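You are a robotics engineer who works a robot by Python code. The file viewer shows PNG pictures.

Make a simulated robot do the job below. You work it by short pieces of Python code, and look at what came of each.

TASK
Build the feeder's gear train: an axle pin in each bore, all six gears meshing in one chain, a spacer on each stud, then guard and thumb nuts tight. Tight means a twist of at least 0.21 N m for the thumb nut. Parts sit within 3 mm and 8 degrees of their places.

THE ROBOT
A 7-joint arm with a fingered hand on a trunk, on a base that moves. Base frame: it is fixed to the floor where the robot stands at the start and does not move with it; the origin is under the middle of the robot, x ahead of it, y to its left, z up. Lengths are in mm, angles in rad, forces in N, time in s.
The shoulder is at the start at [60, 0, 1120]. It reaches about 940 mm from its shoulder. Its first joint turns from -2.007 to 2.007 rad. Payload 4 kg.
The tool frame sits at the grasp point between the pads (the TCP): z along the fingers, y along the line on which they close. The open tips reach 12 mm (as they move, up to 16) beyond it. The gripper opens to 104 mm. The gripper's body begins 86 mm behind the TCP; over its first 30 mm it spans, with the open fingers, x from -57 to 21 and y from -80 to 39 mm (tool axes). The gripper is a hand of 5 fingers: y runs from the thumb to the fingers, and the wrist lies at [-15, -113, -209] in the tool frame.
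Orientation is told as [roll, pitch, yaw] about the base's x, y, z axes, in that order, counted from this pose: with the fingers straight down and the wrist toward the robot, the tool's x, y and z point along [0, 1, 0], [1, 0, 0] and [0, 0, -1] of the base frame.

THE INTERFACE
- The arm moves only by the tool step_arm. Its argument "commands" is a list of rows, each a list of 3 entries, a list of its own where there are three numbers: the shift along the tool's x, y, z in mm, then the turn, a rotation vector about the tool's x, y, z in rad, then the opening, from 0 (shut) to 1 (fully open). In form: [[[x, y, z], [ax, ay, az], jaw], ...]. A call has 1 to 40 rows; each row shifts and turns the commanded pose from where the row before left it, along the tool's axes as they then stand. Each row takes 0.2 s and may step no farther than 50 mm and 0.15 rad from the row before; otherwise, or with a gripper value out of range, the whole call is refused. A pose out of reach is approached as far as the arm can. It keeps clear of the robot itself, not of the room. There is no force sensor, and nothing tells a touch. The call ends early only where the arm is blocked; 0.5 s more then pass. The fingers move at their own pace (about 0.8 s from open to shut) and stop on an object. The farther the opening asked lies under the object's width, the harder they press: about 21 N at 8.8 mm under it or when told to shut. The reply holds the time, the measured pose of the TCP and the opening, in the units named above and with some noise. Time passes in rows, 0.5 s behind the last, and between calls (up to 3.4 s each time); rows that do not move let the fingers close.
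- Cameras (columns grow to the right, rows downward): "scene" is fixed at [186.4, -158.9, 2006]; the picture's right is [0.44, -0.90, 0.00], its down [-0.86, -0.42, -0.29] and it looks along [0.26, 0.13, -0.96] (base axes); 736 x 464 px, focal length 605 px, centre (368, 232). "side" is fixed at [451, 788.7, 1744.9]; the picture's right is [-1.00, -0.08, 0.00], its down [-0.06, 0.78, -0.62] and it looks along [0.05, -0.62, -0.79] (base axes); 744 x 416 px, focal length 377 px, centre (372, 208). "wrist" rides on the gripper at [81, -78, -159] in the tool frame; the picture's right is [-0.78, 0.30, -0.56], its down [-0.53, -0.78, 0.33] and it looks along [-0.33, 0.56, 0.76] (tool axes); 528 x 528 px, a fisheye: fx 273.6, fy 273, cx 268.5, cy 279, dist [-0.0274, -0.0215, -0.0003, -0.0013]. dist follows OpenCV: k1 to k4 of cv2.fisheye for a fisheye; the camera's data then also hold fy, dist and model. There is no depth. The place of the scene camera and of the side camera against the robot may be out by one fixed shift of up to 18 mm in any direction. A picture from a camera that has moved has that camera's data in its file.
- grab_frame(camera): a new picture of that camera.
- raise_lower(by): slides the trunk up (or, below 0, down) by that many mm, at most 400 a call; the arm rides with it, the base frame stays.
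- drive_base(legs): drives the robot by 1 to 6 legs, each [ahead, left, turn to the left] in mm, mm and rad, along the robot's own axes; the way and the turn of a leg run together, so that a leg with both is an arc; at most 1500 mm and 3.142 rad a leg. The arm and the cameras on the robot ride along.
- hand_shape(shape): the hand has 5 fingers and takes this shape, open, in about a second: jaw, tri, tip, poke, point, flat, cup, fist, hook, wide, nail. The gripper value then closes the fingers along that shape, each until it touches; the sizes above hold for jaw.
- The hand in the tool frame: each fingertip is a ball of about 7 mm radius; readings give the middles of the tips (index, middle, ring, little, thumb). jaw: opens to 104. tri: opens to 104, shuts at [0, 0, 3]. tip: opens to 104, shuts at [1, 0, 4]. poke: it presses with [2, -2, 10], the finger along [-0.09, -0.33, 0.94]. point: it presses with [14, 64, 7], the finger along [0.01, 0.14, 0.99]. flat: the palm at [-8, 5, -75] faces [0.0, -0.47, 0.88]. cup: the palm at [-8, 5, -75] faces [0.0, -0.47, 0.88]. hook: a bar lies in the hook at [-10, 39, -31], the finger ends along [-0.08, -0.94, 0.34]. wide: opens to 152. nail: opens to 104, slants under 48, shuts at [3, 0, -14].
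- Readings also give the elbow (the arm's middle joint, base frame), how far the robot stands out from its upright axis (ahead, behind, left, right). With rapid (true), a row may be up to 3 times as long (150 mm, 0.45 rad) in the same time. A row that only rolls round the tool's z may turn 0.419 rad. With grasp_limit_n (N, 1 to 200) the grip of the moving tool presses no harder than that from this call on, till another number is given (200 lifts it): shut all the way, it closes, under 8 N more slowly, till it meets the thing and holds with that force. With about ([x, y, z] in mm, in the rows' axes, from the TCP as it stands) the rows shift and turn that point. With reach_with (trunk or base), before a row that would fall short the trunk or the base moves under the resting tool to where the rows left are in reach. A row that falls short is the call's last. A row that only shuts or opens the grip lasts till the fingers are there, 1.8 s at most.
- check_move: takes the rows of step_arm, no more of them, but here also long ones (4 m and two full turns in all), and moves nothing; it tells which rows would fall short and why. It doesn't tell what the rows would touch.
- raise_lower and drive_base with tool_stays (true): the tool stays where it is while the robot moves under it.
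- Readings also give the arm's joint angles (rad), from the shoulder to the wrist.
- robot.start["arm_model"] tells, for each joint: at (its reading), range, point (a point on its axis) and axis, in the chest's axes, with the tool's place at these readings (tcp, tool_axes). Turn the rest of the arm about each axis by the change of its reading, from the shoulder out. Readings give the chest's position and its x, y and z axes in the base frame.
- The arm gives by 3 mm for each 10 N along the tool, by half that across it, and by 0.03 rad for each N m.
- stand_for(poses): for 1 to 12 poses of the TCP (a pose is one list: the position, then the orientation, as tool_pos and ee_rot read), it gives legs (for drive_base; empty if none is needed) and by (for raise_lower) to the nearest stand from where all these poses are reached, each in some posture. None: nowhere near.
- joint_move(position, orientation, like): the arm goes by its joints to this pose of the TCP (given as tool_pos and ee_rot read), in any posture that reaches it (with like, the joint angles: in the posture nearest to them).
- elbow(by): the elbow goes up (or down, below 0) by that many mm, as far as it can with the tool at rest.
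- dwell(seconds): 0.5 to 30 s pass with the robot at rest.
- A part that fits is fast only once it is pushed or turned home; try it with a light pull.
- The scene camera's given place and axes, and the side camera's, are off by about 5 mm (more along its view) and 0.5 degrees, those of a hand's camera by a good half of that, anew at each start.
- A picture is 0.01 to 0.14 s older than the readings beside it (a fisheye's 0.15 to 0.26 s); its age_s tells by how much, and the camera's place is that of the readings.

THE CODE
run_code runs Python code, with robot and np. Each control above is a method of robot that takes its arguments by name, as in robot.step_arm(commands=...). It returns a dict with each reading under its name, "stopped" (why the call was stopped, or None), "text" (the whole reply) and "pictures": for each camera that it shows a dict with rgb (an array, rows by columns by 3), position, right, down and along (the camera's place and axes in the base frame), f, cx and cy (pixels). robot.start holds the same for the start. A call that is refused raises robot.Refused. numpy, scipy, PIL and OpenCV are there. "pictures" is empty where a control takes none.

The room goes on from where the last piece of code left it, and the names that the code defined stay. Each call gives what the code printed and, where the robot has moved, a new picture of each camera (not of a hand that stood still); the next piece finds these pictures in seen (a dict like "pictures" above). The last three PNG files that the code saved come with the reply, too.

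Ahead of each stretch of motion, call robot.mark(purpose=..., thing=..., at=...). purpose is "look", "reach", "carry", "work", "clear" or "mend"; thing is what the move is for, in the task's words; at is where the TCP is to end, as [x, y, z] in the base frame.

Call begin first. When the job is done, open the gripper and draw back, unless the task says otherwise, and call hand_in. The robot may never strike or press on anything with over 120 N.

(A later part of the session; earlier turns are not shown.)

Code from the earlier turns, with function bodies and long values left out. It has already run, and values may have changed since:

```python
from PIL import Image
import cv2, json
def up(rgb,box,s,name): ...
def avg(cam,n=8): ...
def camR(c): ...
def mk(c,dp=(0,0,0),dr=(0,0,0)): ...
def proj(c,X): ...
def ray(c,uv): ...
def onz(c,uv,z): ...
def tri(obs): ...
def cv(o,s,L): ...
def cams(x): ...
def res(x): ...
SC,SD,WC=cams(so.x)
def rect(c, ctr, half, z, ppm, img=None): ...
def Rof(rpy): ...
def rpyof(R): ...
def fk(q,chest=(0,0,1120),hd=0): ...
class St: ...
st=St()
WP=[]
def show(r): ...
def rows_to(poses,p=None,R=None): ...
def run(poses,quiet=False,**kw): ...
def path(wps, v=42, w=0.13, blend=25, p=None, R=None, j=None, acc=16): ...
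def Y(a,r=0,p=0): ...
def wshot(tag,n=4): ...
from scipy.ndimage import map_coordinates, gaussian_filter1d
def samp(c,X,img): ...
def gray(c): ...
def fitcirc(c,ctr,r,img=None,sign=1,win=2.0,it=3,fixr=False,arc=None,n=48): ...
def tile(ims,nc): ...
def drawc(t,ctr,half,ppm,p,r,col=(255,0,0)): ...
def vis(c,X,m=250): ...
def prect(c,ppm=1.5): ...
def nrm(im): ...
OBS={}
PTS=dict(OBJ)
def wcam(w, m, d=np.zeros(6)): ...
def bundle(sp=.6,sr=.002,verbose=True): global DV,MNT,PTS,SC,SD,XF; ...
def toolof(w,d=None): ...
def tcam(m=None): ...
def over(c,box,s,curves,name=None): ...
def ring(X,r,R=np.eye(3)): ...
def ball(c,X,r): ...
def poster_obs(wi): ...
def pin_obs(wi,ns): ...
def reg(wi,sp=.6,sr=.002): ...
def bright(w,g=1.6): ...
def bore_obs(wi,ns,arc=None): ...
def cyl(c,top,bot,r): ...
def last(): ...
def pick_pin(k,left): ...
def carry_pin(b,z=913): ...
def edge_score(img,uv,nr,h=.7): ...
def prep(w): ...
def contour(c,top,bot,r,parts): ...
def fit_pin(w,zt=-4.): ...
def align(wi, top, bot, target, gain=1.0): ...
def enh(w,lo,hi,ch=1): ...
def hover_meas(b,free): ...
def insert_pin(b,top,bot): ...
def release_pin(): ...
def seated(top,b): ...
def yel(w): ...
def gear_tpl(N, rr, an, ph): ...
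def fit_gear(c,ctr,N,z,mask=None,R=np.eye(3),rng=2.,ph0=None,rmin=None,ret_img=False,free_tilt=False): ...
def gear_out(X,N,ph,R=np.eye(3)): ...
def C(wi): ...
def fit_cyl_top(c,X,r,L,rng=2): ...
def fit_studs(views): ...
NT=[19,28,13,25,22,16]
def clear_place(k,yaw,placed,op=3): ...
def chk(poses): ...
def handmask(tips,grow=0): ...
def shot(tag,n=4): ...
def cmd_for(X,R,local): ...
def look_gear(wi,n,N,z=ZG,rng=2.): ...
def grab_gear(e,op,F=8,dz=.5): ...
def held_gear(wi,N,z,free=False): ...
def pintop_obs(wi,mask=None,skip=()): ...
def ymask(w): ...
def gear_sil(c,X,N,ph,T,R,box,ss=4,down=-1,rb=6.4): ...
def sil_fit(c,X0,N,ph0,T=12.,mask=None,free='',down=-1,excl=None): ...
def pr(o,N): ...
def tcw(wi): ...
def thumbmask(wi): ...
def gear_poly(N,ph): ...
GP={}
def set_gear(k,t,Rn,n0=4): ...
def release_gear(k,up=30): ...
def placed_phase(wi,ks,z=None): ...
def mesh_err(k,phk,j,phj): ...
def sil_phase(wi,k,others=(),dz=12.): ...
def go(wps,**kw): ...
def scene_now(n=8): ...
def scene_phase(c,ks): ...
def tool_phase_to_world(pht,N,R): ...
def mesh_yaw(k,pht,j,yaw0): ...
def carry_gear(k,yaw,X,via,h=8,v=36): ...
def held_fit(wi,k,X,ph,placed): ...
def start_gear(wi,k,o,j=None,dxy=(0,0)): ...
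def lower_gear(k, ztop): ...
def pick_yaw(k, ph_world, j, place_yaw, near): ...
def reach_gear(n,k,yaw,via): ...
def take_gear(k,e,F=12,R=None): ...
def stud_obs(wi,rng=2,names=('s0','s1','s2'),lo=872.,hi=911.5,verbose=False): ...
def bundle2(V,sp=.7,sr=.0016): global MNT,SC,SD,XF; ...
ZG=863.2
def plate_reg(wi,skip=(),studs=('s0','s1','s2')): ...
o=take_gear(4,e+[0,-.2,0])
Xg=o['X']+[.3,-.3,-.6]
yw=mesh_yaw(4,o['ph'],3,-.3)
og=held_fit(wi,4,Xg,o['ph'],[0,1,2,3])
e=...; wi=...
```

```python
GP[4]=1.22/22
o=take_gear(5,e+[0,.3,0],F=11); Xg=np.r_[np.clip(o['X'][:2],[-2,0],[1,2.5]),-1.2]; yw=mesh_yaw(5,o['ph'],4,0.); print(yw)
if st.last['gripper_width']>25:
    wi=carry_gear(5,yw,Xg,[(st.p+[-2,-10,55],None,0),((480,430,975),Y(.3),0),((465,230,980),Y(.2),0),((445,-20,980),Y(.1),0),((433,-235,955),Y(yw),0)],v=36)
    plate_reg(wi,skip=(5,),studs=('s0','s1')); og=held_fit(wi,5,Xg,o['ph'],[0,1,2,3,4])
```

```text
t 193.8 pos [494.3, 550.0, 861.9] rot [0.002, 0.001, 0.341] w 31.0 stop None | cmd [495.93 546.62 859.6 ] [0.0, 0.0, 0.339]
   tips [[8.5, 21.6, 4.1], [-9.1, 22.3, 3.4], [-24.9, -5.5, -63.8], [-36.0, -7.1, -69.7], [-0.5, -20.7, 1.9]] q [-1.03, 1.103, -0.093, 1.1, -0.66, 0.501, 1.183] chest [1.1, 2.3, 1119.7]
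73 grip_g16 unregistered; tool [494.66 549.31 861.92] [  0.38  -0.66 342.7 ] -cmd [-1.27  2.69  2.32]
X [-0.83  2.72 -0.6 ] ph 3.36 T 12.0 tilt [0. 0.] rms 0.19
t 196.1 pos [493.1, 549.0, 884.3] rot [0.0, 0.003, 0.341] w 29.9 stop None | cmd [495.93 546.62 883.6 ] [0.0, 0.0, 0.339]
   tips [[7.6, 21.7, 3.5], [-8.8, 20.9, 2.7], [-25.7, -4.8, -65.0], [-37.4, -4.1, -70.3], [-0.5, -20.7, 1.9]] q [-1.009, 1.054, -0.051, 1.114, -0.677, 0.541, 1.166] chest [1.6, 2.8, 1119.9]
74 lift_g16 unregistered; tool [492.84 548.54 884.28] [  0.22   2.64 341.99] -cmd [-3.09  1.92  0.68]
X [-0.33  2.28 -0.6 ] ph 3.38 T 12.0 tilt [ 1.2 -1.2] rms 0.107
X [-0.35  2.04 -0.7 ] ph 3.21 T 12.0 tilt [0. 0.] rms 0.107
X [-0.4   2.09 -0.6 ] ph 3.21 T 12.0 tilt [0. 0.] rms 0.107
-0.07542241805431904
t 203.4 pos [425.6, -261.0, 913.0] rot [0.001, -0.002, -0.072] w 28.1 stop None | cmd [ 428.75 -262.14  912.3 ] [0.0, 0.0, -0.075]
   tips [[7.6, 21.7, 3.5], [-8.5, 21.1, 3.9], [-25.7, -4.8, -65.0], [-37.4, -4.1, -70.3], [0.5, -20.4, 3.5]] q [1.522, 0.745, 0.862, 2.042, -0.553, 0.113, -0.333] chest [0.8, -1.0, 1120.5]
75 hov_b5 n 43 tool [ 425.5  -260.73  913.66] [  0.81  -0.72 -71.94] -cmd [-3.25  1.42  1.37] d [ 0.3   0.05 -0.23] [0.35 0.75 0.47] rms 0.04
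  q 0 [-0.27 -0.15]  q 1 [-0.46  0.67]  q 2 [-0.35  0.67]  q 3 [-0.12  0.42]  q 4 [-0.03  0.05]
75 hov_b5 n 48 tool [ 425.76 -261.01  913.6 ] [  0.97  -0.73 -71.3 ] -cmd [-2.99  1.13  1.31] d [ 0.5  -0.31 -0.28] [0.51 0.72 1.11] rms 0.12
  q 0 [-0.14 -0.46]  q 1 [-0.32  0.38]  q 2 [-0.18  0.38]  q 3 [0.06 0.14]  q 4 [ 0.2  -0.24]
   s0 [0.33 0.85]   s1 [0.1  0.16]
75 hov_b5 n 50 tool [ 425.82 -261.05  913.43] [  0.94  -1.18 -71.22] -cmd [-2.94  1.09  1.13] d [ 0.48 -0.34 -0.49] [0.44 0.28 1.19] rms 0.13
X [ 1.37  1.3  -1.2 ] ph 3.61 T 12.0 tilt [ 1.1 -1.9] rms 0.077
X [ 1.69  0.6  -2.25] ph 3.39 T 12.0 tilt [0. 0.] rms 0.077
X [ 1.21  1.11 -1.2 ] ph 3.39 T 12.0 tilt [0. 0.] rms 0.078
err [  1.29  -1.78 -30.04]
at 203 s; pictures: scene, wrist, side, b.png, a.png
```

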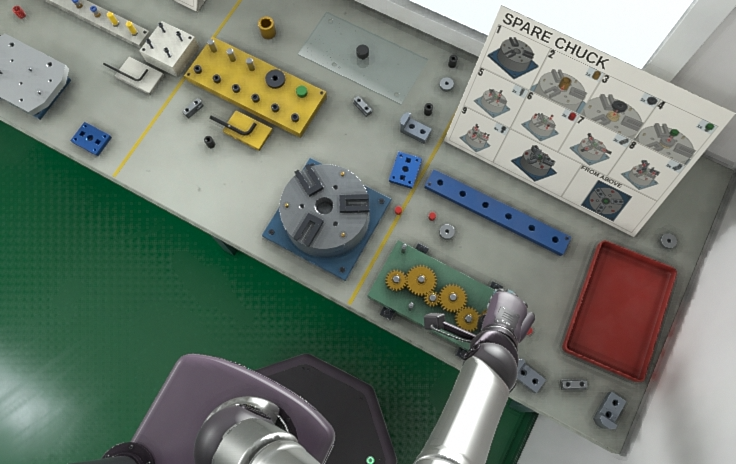

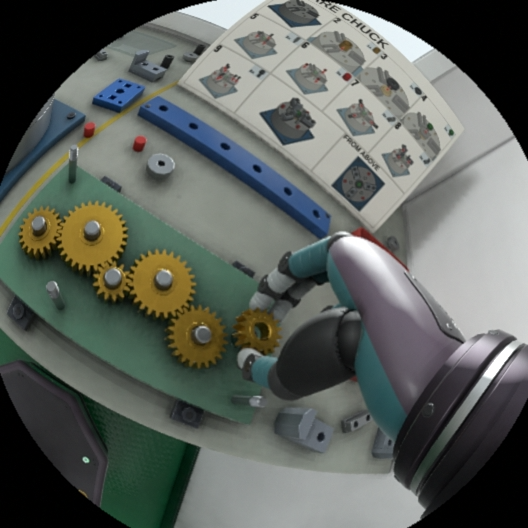

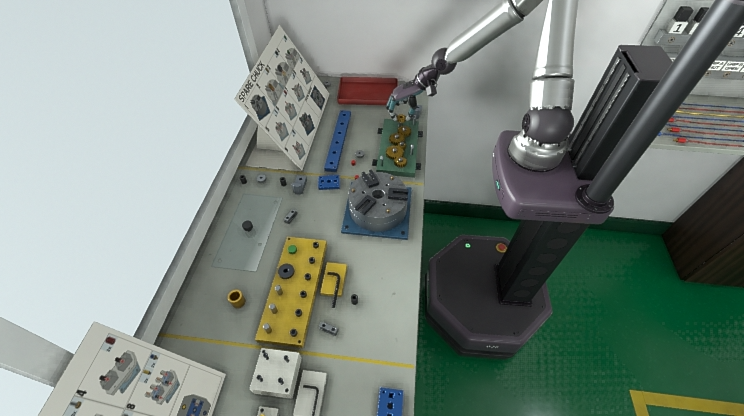

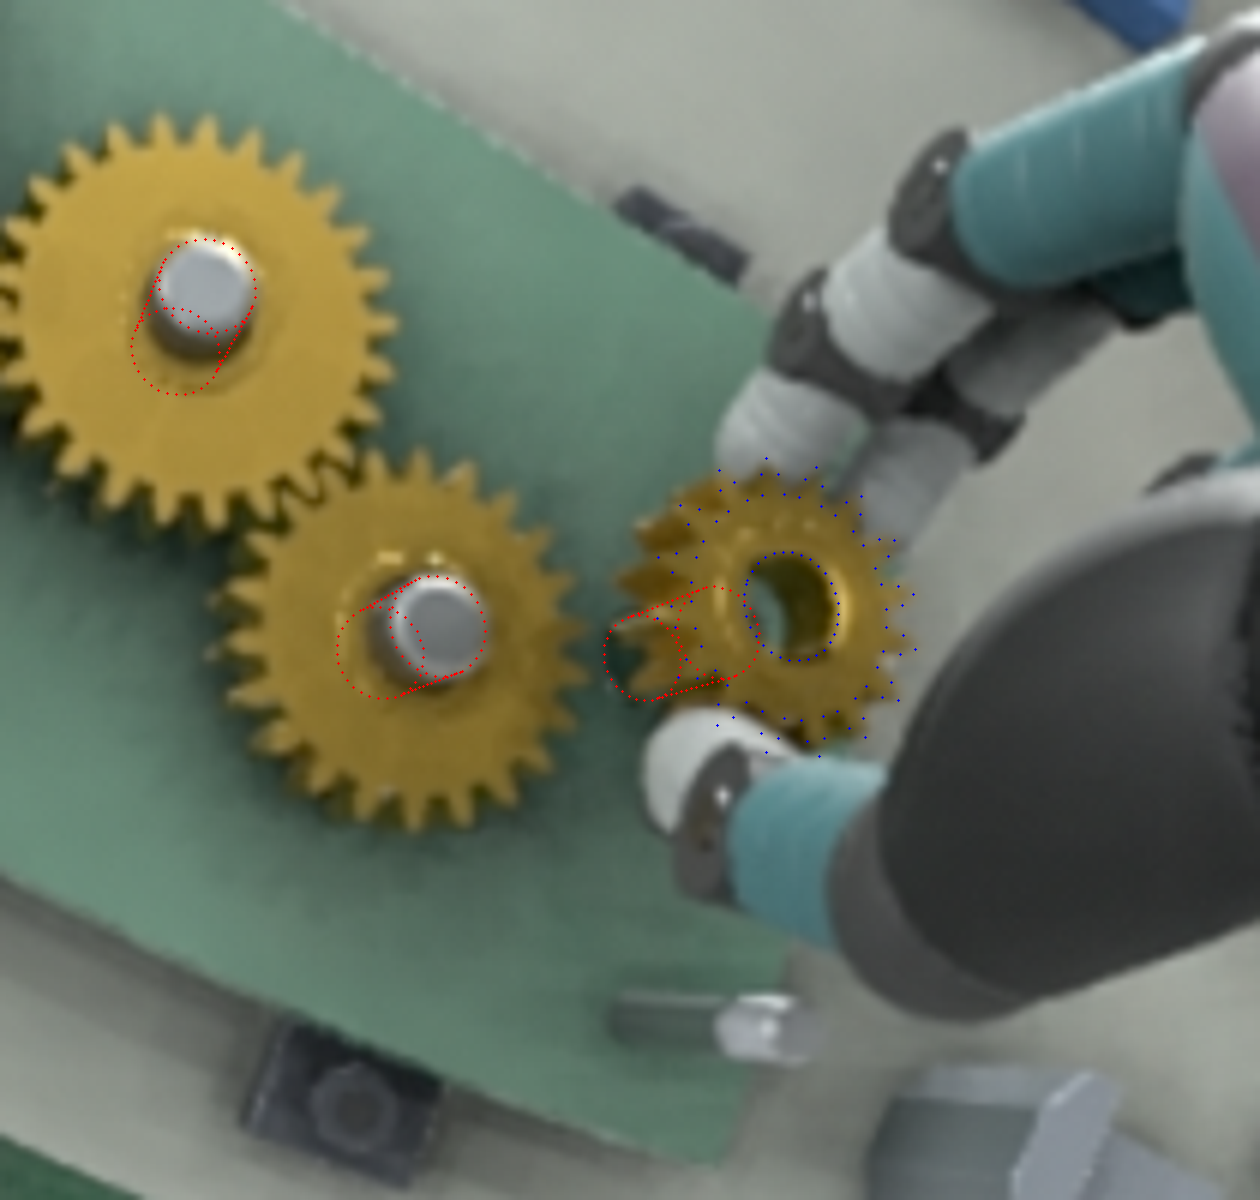

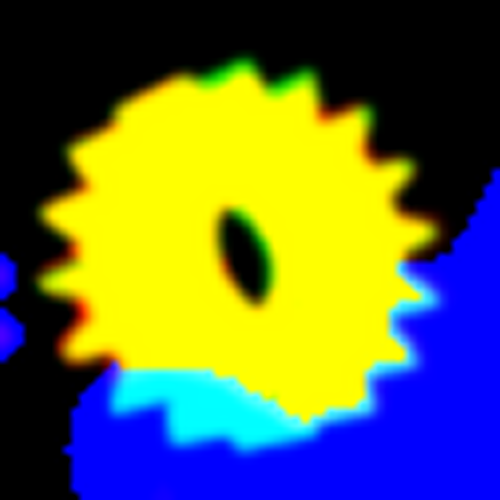

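```python
print(sil_phase(wi,4,others=(3,))*22)
t,Rn=start_gear(wi,5,og,4,(.2,-.2))
```

```text
gear 4 sil [ 0.76 -0.47  1.19] 33.5 anti 185.8
1.1927054592696558
mesh err (rad of a tooth period 6.28) 0.11826269027571001
t 204.7 pos [427.2, -262.7, 899.3] rot [0.001, -0.002, -0.072] w 28.0 stop None | cmd [ 430.27 -264.13  898.26] [-0.001, 0.001, -0.068]
   tips [[7.6, 21.7, 3.5], [-8.5, 21.1, 3.9], [-25.7, -4.8, -65.0], [-37.4, -4.1, -70.3], [0.5, -20.4, 3.5]] q [1.485, 0.773, 0.815, 2.033, -0.564, 0.082, -0.335] chest [0.8, -1.0, 1120.5]
76 on_b5 n 40 tool [ 427.59 -262.38  900.18] [  1.04  -2.85 -71.58] -cmd [-2.67  1.74  1.92] d [-0.08 -0.15  0.14] [-1.18  0.03 -0.59] rms 0.03
  q 0 [-0.23 -0.64]  q 1 [-0.59  0.24]  q 2 [-0.33  0.5 ]  q 3 [-0.27  0.05]  q 4 [0.05 0.34]
76 on_b5 n 45 tool [ 427.69 -262.54  900.54] [  1.22  -1.77 -71.22] -cmd [-2.58  1.59  2.28] d [ 0.15 -0.37  0.6 ] [-0.92  1.09 -0.23] rms 0.12
at 205 s; pictures: scene, wrist, side, a.png
```

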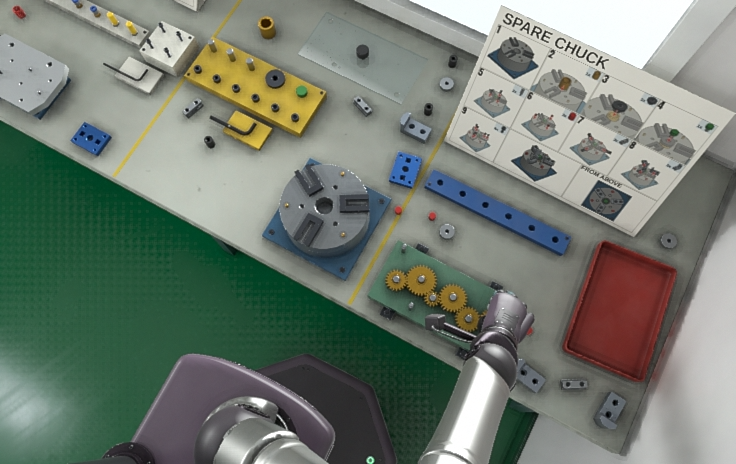

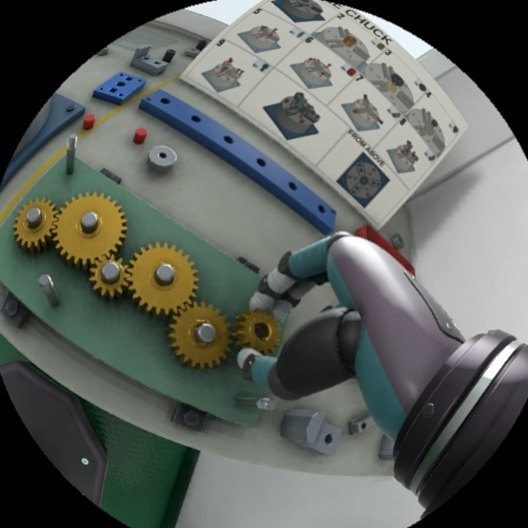

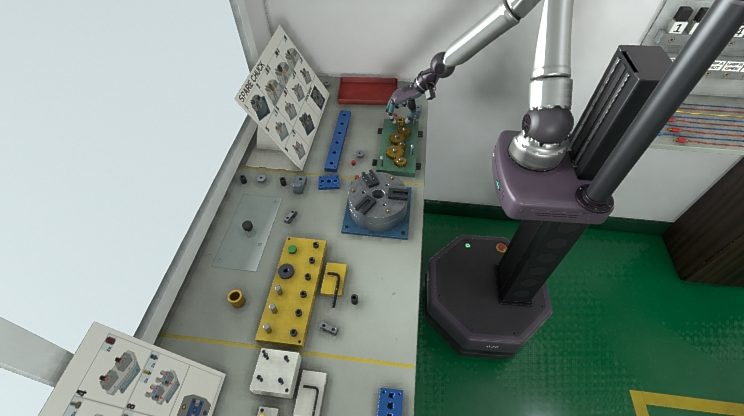

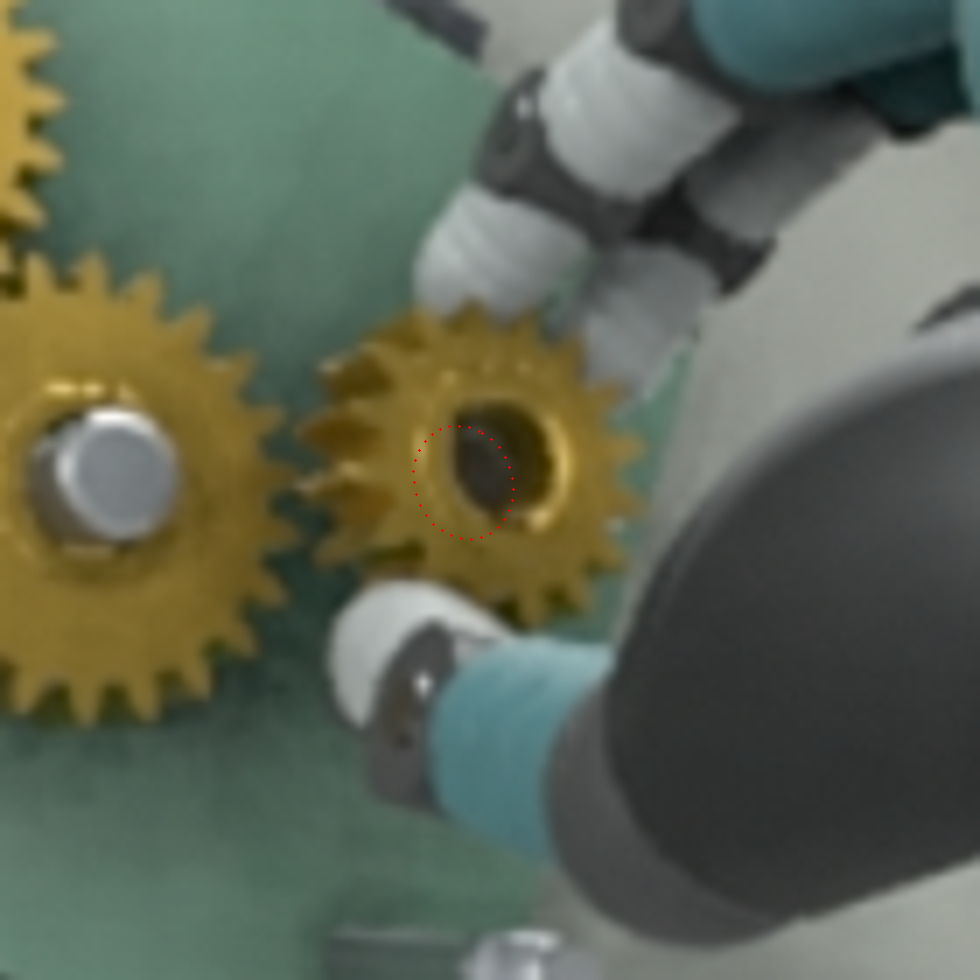

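```python
if lower_gear(5,-1.2):
    wi=release_gear(5,44); GP[5]=sil_phase(wi,5,others=(4,))
    c=C(wi); over(bright(c,1.1),(0,170,310,430),5,[],'c.png')
    for k in range(6):
        GP[k]=sil_phase(wi,k,others=[j for j in (k-1,k+1) if 0<=j<6])
    print([round(mesh_err(k,GP[k],k+1,GP[k+1]),2) for k in range(5)])
    Image.fromarray(bright(WP[65],1.2)['rgb'][80:260,0:320]).resize((1600,900),Image.BICUBIC).save('b.png')
```

```text
t 205.6 pos [426.9, -262.4, 889.2] rot [0.001, -0.003, -0.072] w 28.0 stop None | cmd [ 430.27 -264.13  888.4 ] [-0.001, 0.001, -0.068]
   tips [[7.6, 21.7, 3.5], [-8.5, 21.1, 3.9], [-25.7, -4.8, -65.0], [-37.4, -4.1, -70.3], [0.5, -20.4, 3.5]] q [1.461, 0.789, 0.782, 2.032, -0.569, 0.054, -0.337] chest [0.8, -1.1, 1120.5]
77 mesh_b5 n 38 tool [ 427.89 -262.15  890.11] [  1.25  -3.71 -71.7 ] -cmd [-2.37  1.98  1.72] d [-0.9   0.27  0.42] [ 0.28 -1.1  -0.2 ] rms 0.04
held up by -0.2828136636508134
t 206.5 pos [426.9, -263.9, 884.1] rot [0.001, -0.003, -0.072] w 28.0 stop None | cmd [ 430.27 -264.13  881.1 ] [-0.001, 0.001, -0.068]
   tips [[7.6, 21.7, 3.5], [-8.5, 21.1, 3.9], [-25.7, -4.8, -65.0], [-37.4, -4.1, -70.3], [0.5, -20.4, 3.5]] q [1.447, 0.801, 0.763, 2.028, -0.572, 0.038, -0.339] chest [0.6, -0.9, 1120.6]
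78 after_g5 n 44 tool [ 426.65 -262.04  925.29] [ -0.83  -2.5  -72.26] -cmd [-3.61  2.09  0.2 ] d [-0.49 -0.26  0.13] [-1.57 -0.18 -1.87] rms 0.03
  q 0 [-0.13 -0.4 ]  q 1 [-0.43  0.51]  q 2 [-0.25  0.46]  q 3 [-0.13  0.27]  q 4 [0.16 0.08]  q 5 [ 0.32 -0.25]
78 after_g5 n 50 tool [ 426.74 -262.15  925.25] [ -0.65  -2.54 -71.99] -cmd [-3.52  1.97  0.16] d [-0.42 -0.42  0.1 ] [-1.4  -0.22 -1.6 ] rms 0.12
gear 5 sil [ 0.87 -0.75  2.02] 13.6 anti 57.1
gear 0 sil [-0.    0.39  0.01] 56.6 anti 116.5
gear 1 sil [-0.    0.88  1.03] 43.1 anti 117.8
gear 2 sil [0.5  0.74 4.76] 30.3 anti 57.4
gear 3 sil [1.19 0.56 3.64] 58.1 anti 187.7
gear 4 sil [ 0.88 -0.46  1.26] 33.3 anti 115.4
gear 5 sil [ 0.87 -0.75  2.02] 13.6 anti 57.1
[np.float64(-0.22), np.float64(-0.71), np.float64(0.46), np.float64(-0.09), np.float64(-0.19)]
at 209 s; pictures: scene, wrist, side, c.png, b.png
```

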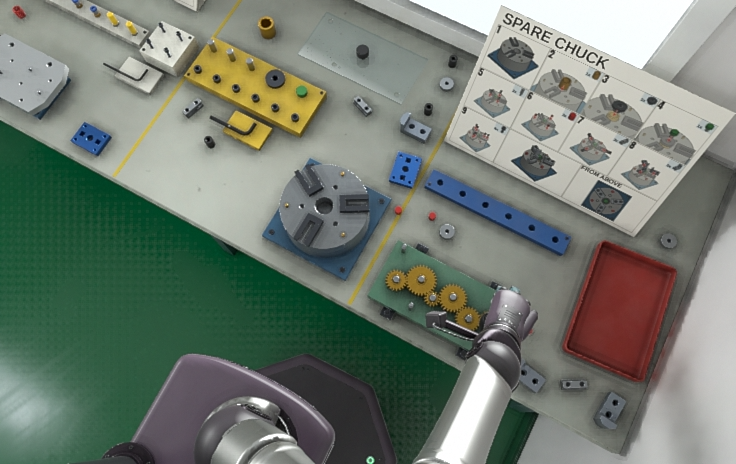

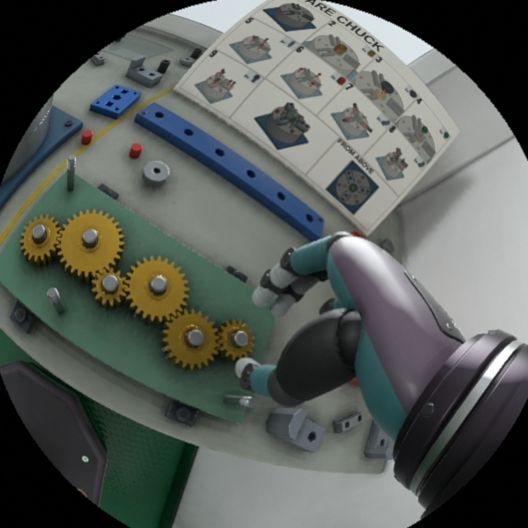

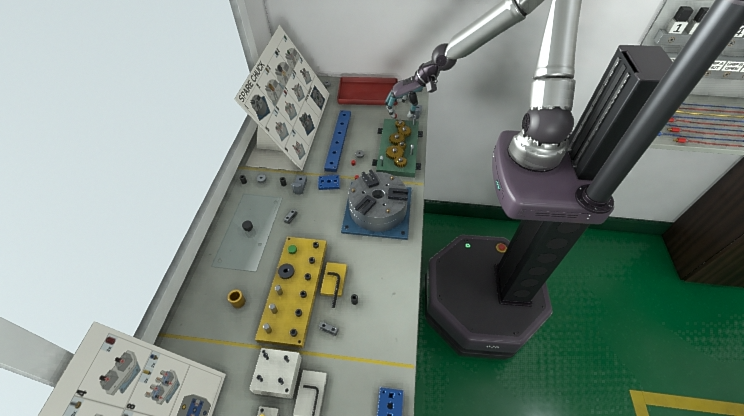

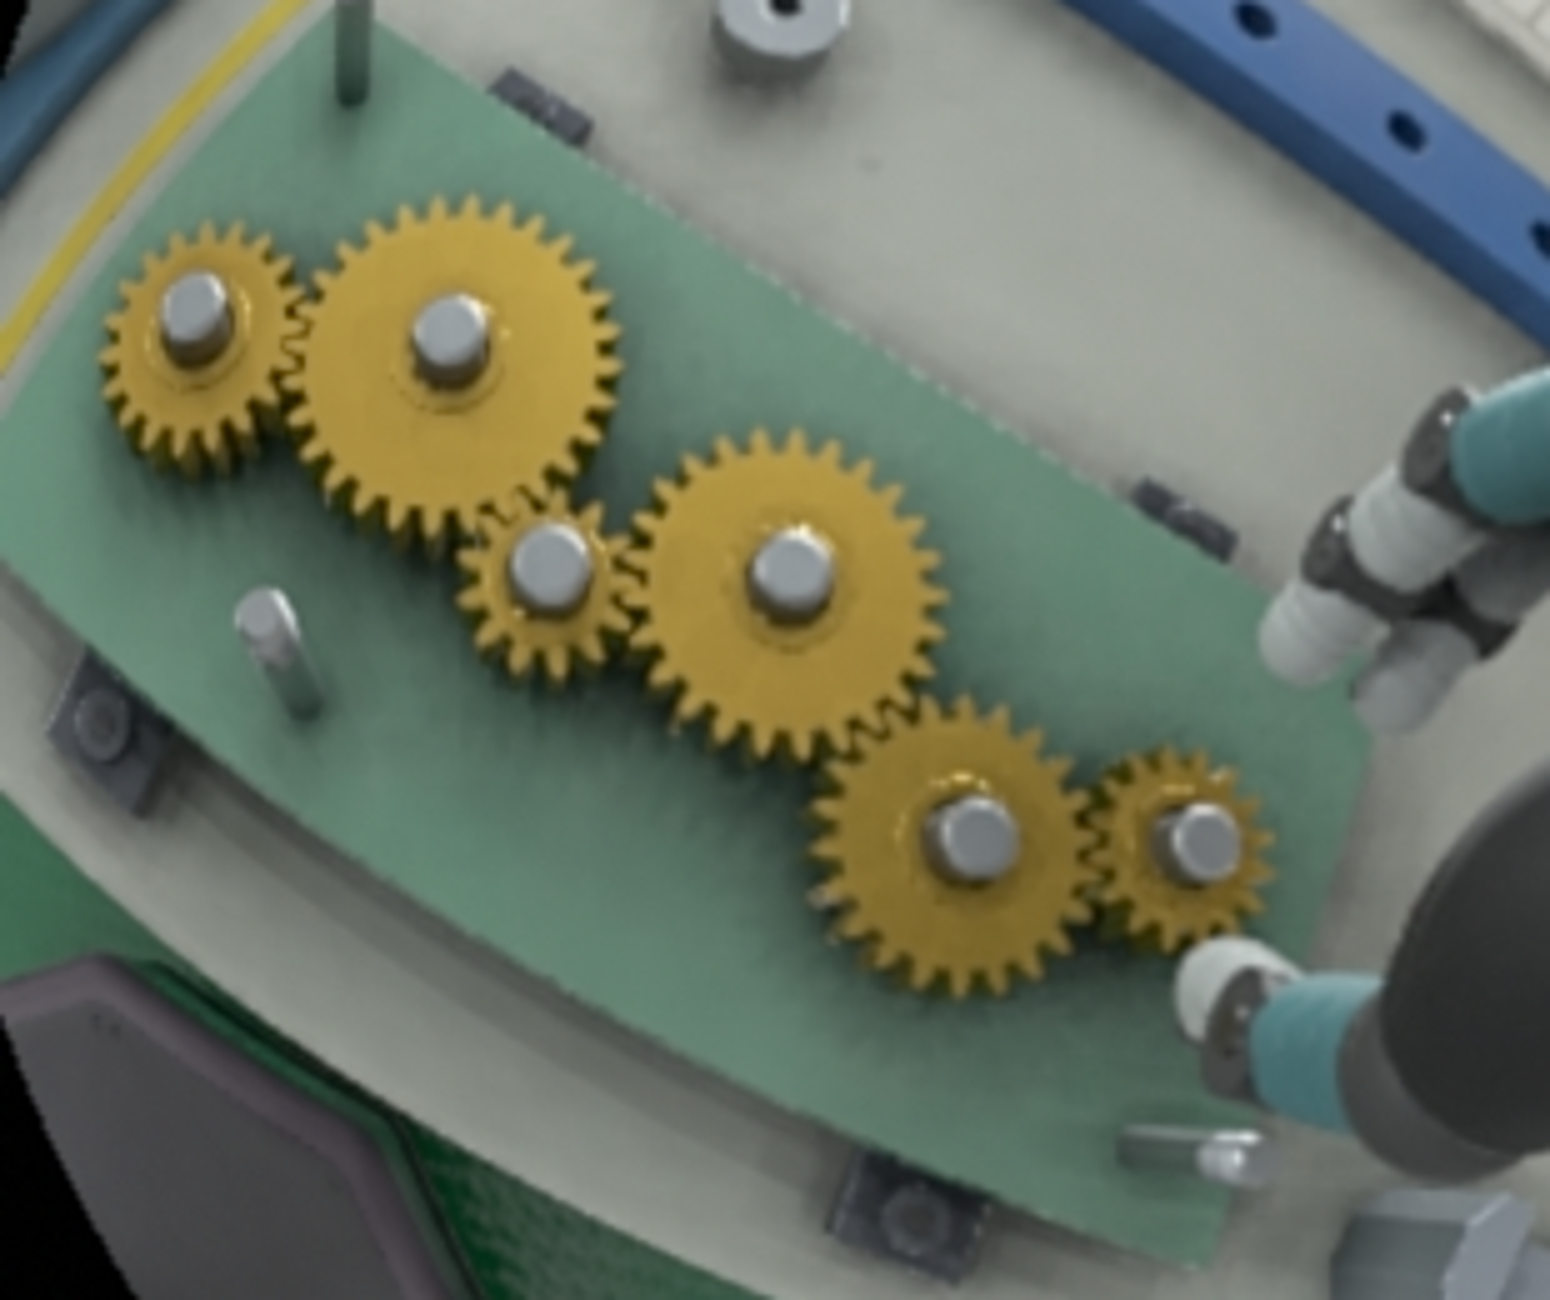

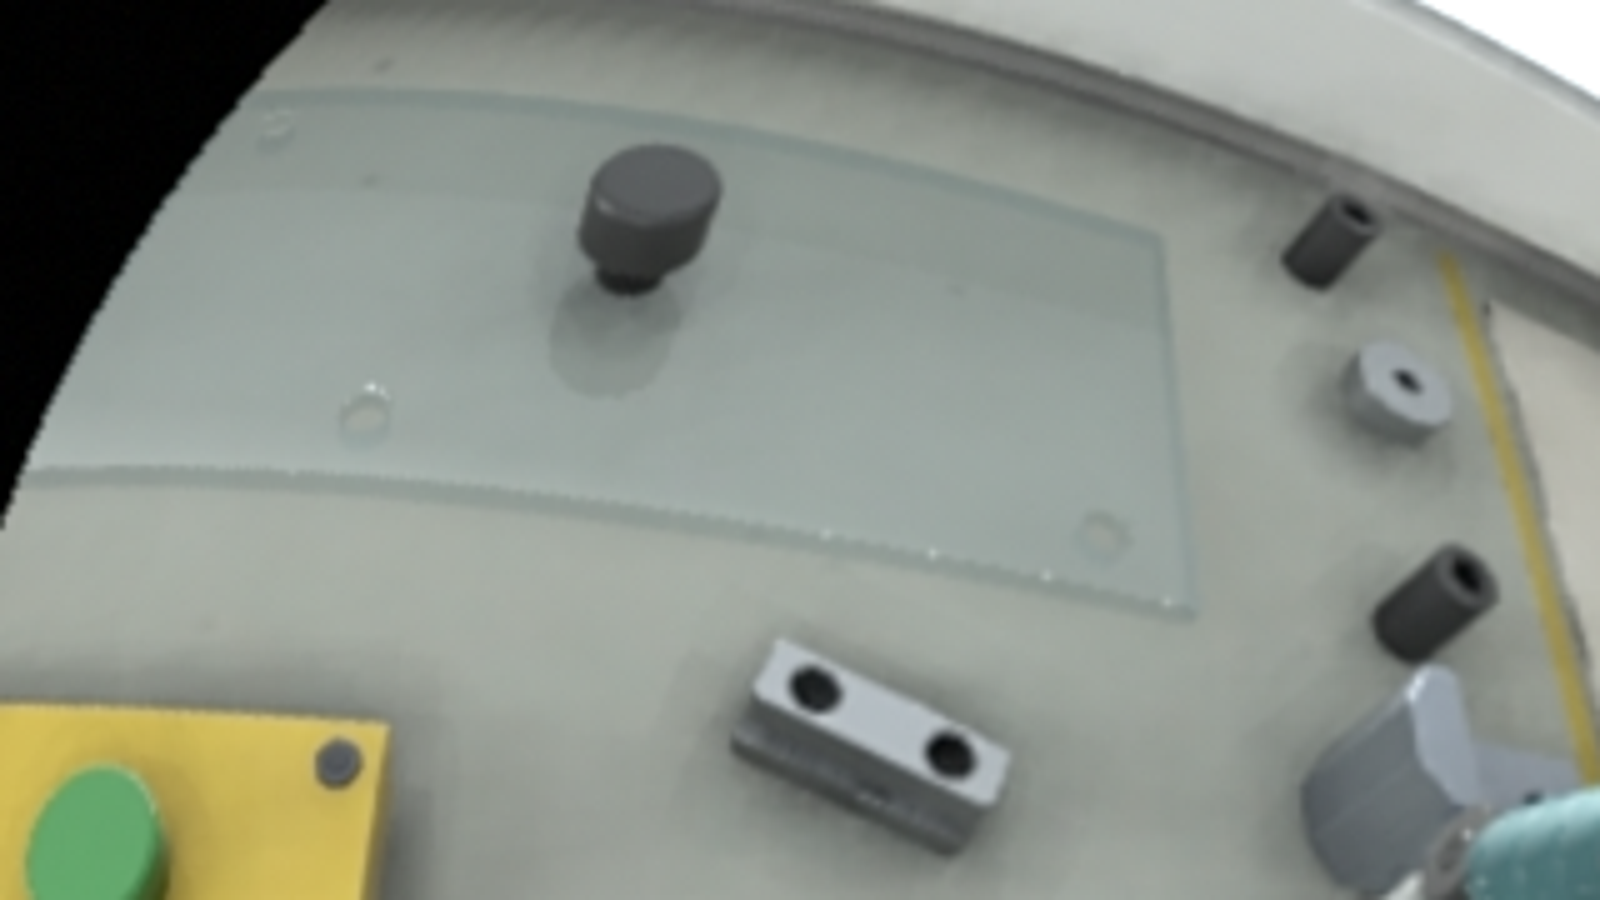

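```python
# elevation views: resample each picture on vertical cross-sections along the wall
ang=np.arctan2(PTS['p0'][0]-PTS['p5'][0],PTS['p0'][1]-PTS['p5'][1]); print('rack angle',ang)
import itertools
def sect(c,uv):
    d=ray(c,uv); return c['position'],d
e0=onz(SC,(100,172),851);e1=onz(SC,(500,400),851); dl=(e0-e1);dl/=np.linalg.norm(dl); nl=np.array([dl[1],-dl[0],0]); print('edge dir',dl,e0,e1)
ims=[]
for c in (SC,SD,C(65),C(66),C(9)):
    cur=[]
    for s,z,col in [(0,851,(255,0,0)),(20,851,(255,128,0)),(40,851,(255,255,0)),(40,900,(0,255,0)),(40,950,(0,255,255)),(40,1000,(0,0,255))]:
        X=np.array([930,25,z])+nl*s+dl*np.linspace(-150,300,60)[:,None]; cur.append((proj(c,X),col))
    u=proj(c,np.array([925,40,880.])).astype(int); ims.append(over(c,(u[0]-65,u[1]-65,u[0]+65,u[1]+65),4,cur))
Image.fromarray(tile(ims,3)).save('a.png')
over(SD,(215,80,345,215),10,[],'b.png')
over(bright(WP[66],1.2),(230,60,440,290),6,[],'c.png')
```

```text
rack angle 0.04020596244512941
edge dir [0.06 1.   0.  ] [362.6  571.55 851.  ] [ 310.79 -340.79  851.  ]
at 209 s; pictures: a.png, b.png, c.png
```

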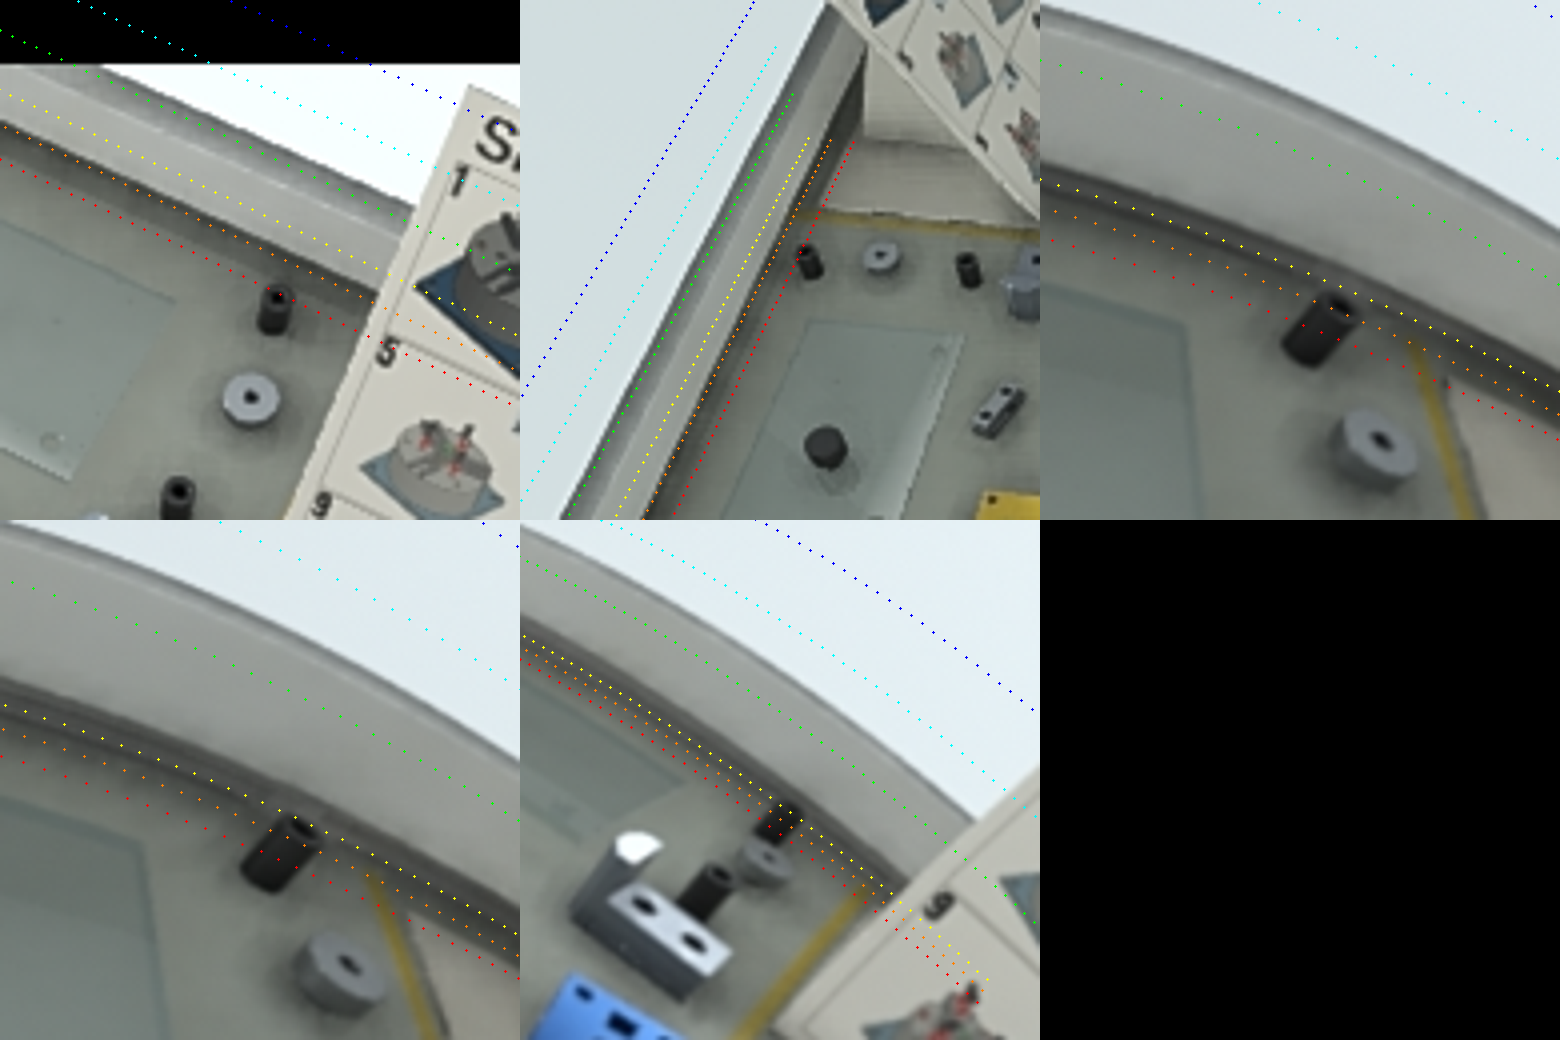

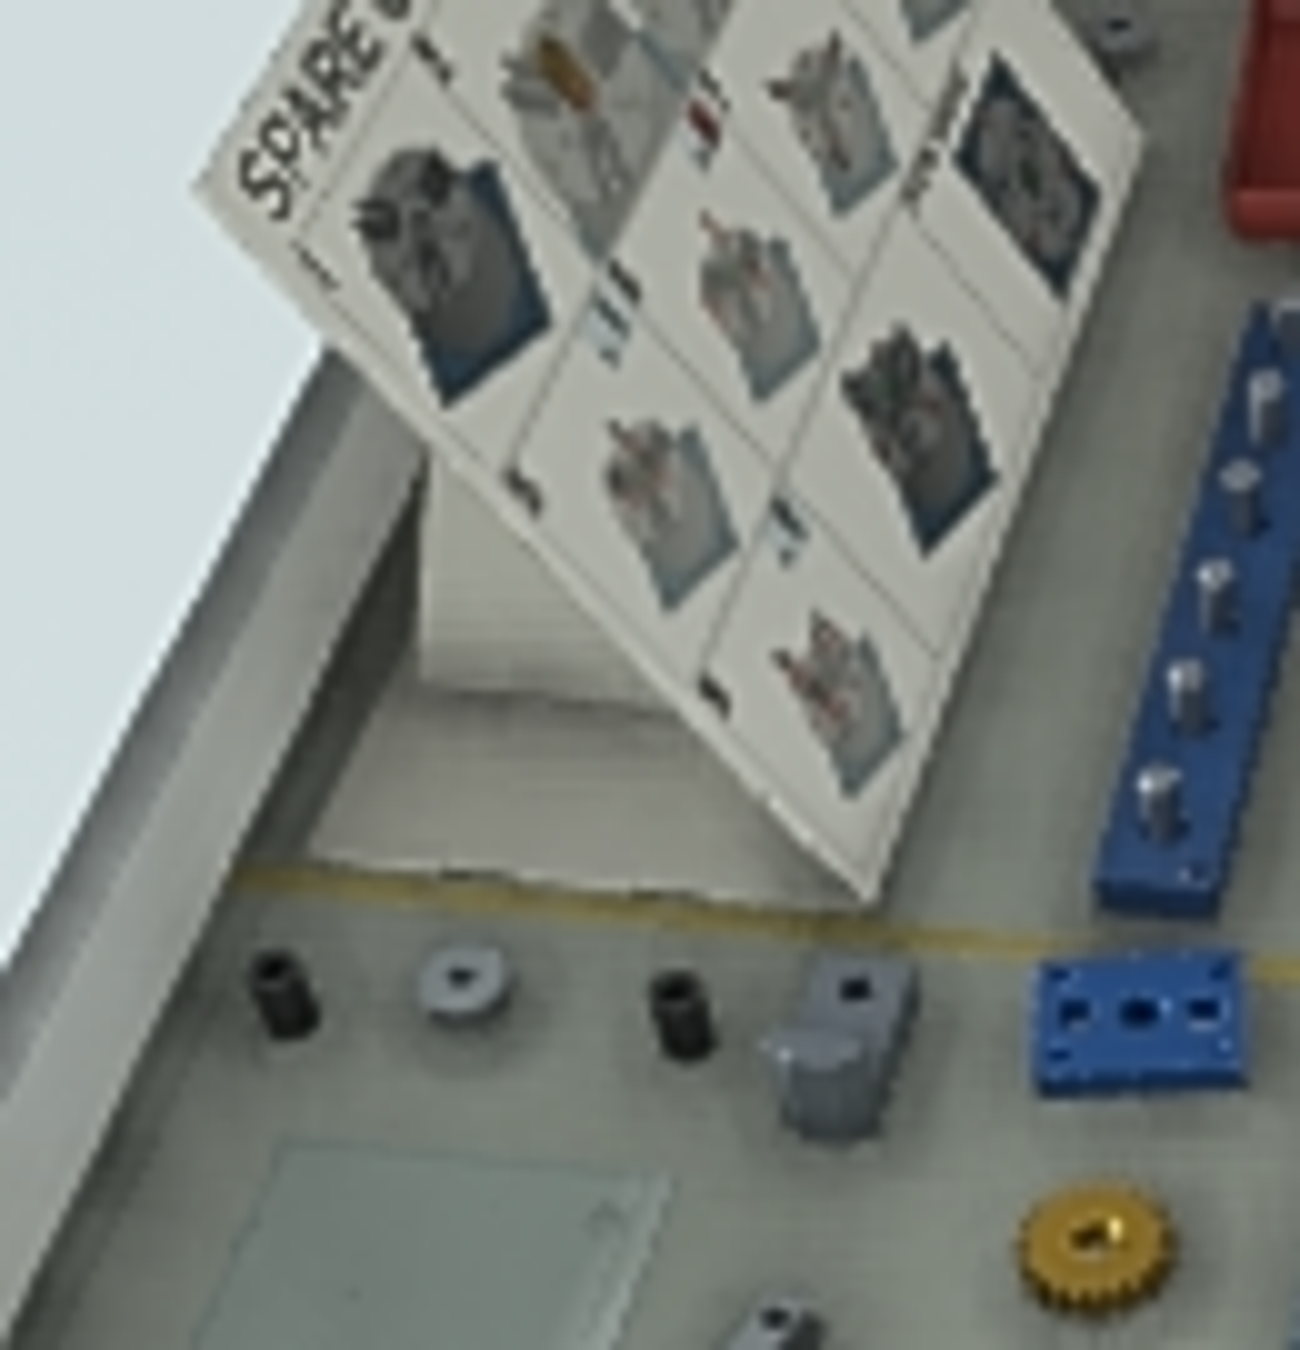

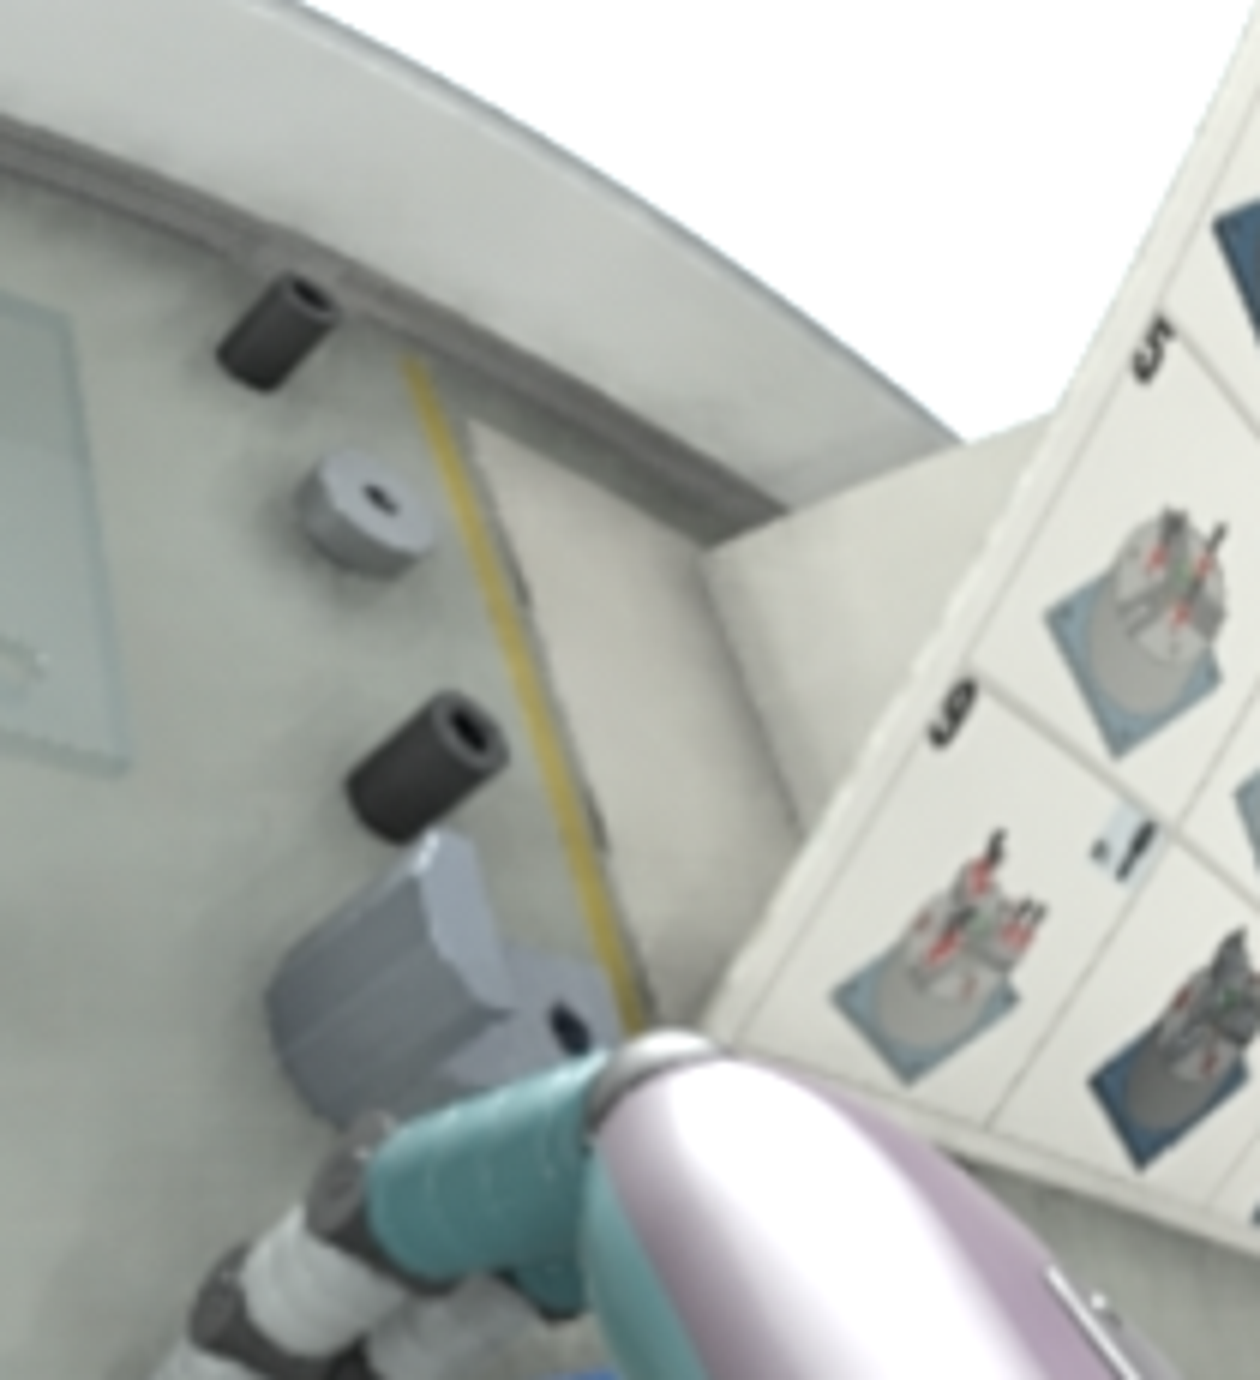

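```python
from scipy.ndimage import gaussian_gradient_magnitude as ggm
Ss=np.arange(-30,90,.5);Zs=np.arange(830,990,.5); SS,ZZ=np.meshgrid(Ss,Zs[::-1])
acc=[]
for c,rng_ in ((SC,(70,260)),(SD,(70,300)),(C(65),(70,200)),(C(67),(70,200)),(C(9),(70,250)),(C(42),(200,420))):
    g=gray(c).astype(float); tot=0
    for t_ in np.linspace(*rng_,14):
        X=np.array([930,25,0.])+nl*SS[...,None]+dl*t_+ZZ[...,None]*np.array([0,0,1.]); u=proj(c,X)-.5
        tot=tot+map_coordinates(g,[u[...,1],u[...,0]],order=1,mode='nearest')
    tot/=14; e=ggm(np.log(tot+10),1.2); acc.append(np.clip(e/np.percentile(e,97),0,1))
im=np.stack([acc[0],acc[1],np.mean(acc[2:],0)],-1)
im=cv2.resize((im*255).astype(np.uint8),None,fx=4,fy=4,interpolation=cv2.INTER_LINEAR)
for s in range(-20,90,20): cv2.putText(im,str(s),(int((s+30)*8)-8,20),0,.6,(255,255,255),1); cv2.line(im,(int((s+30)*8),25),(int((s+30)*8),1280),(90,90,90),1)
for z in range(840,990,20): cv2.putText(im,str(z),(0,int((989.5-z)*8)),0,.6,(255,255,255),1); cv2.line(im,(40,int((989.5-z)*8)),(960,int((989.5-z)*8)),(90,90,90),1)
Image.fromarray(im).save('a.png')
print('sp1 s',(PTS['sp1']-[930,25,0])@nl,'n1 s',(PTS['n1']-[930,25,0])@nl,'knob s',(PTS['knob']-[930,25,0])@nl)
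A2=tri([(SC,(501,6)),(SD,(234.2,98.3))]);B2=tri([(SC,(445,141)),(SD,(302,170))]);A3=tri([(SC,(733,113)),(SD,(279.5,25))]);B3=tri([(SC,(633,236)),(SD,(329.5,94))]); print(A2,B2,A3,B3)
print('support foot',onz(SD,(215+42.0,80+68.3),853),onz(C(66),(230+705/6,60+555/6),853),'base corner',onz(SD,(215+30.3,80+86),853))
```

```text
sp1 s -18.20421386936928 n1 s -72.02223633683772 knob s -96.76382206947623
[ 887.3   -44.57 1116.72] [737.42 -37.39 856.46] [ 859.54 -458.87 1118.78] [ 711.14 -451.72  858.55]
support foot [ 913.23 -130.06  853.  ] [ 920.65 -138.17  853.  ] base corner [928.78 -43.7  853.  ]
at 209 s; pictures: a.png
```

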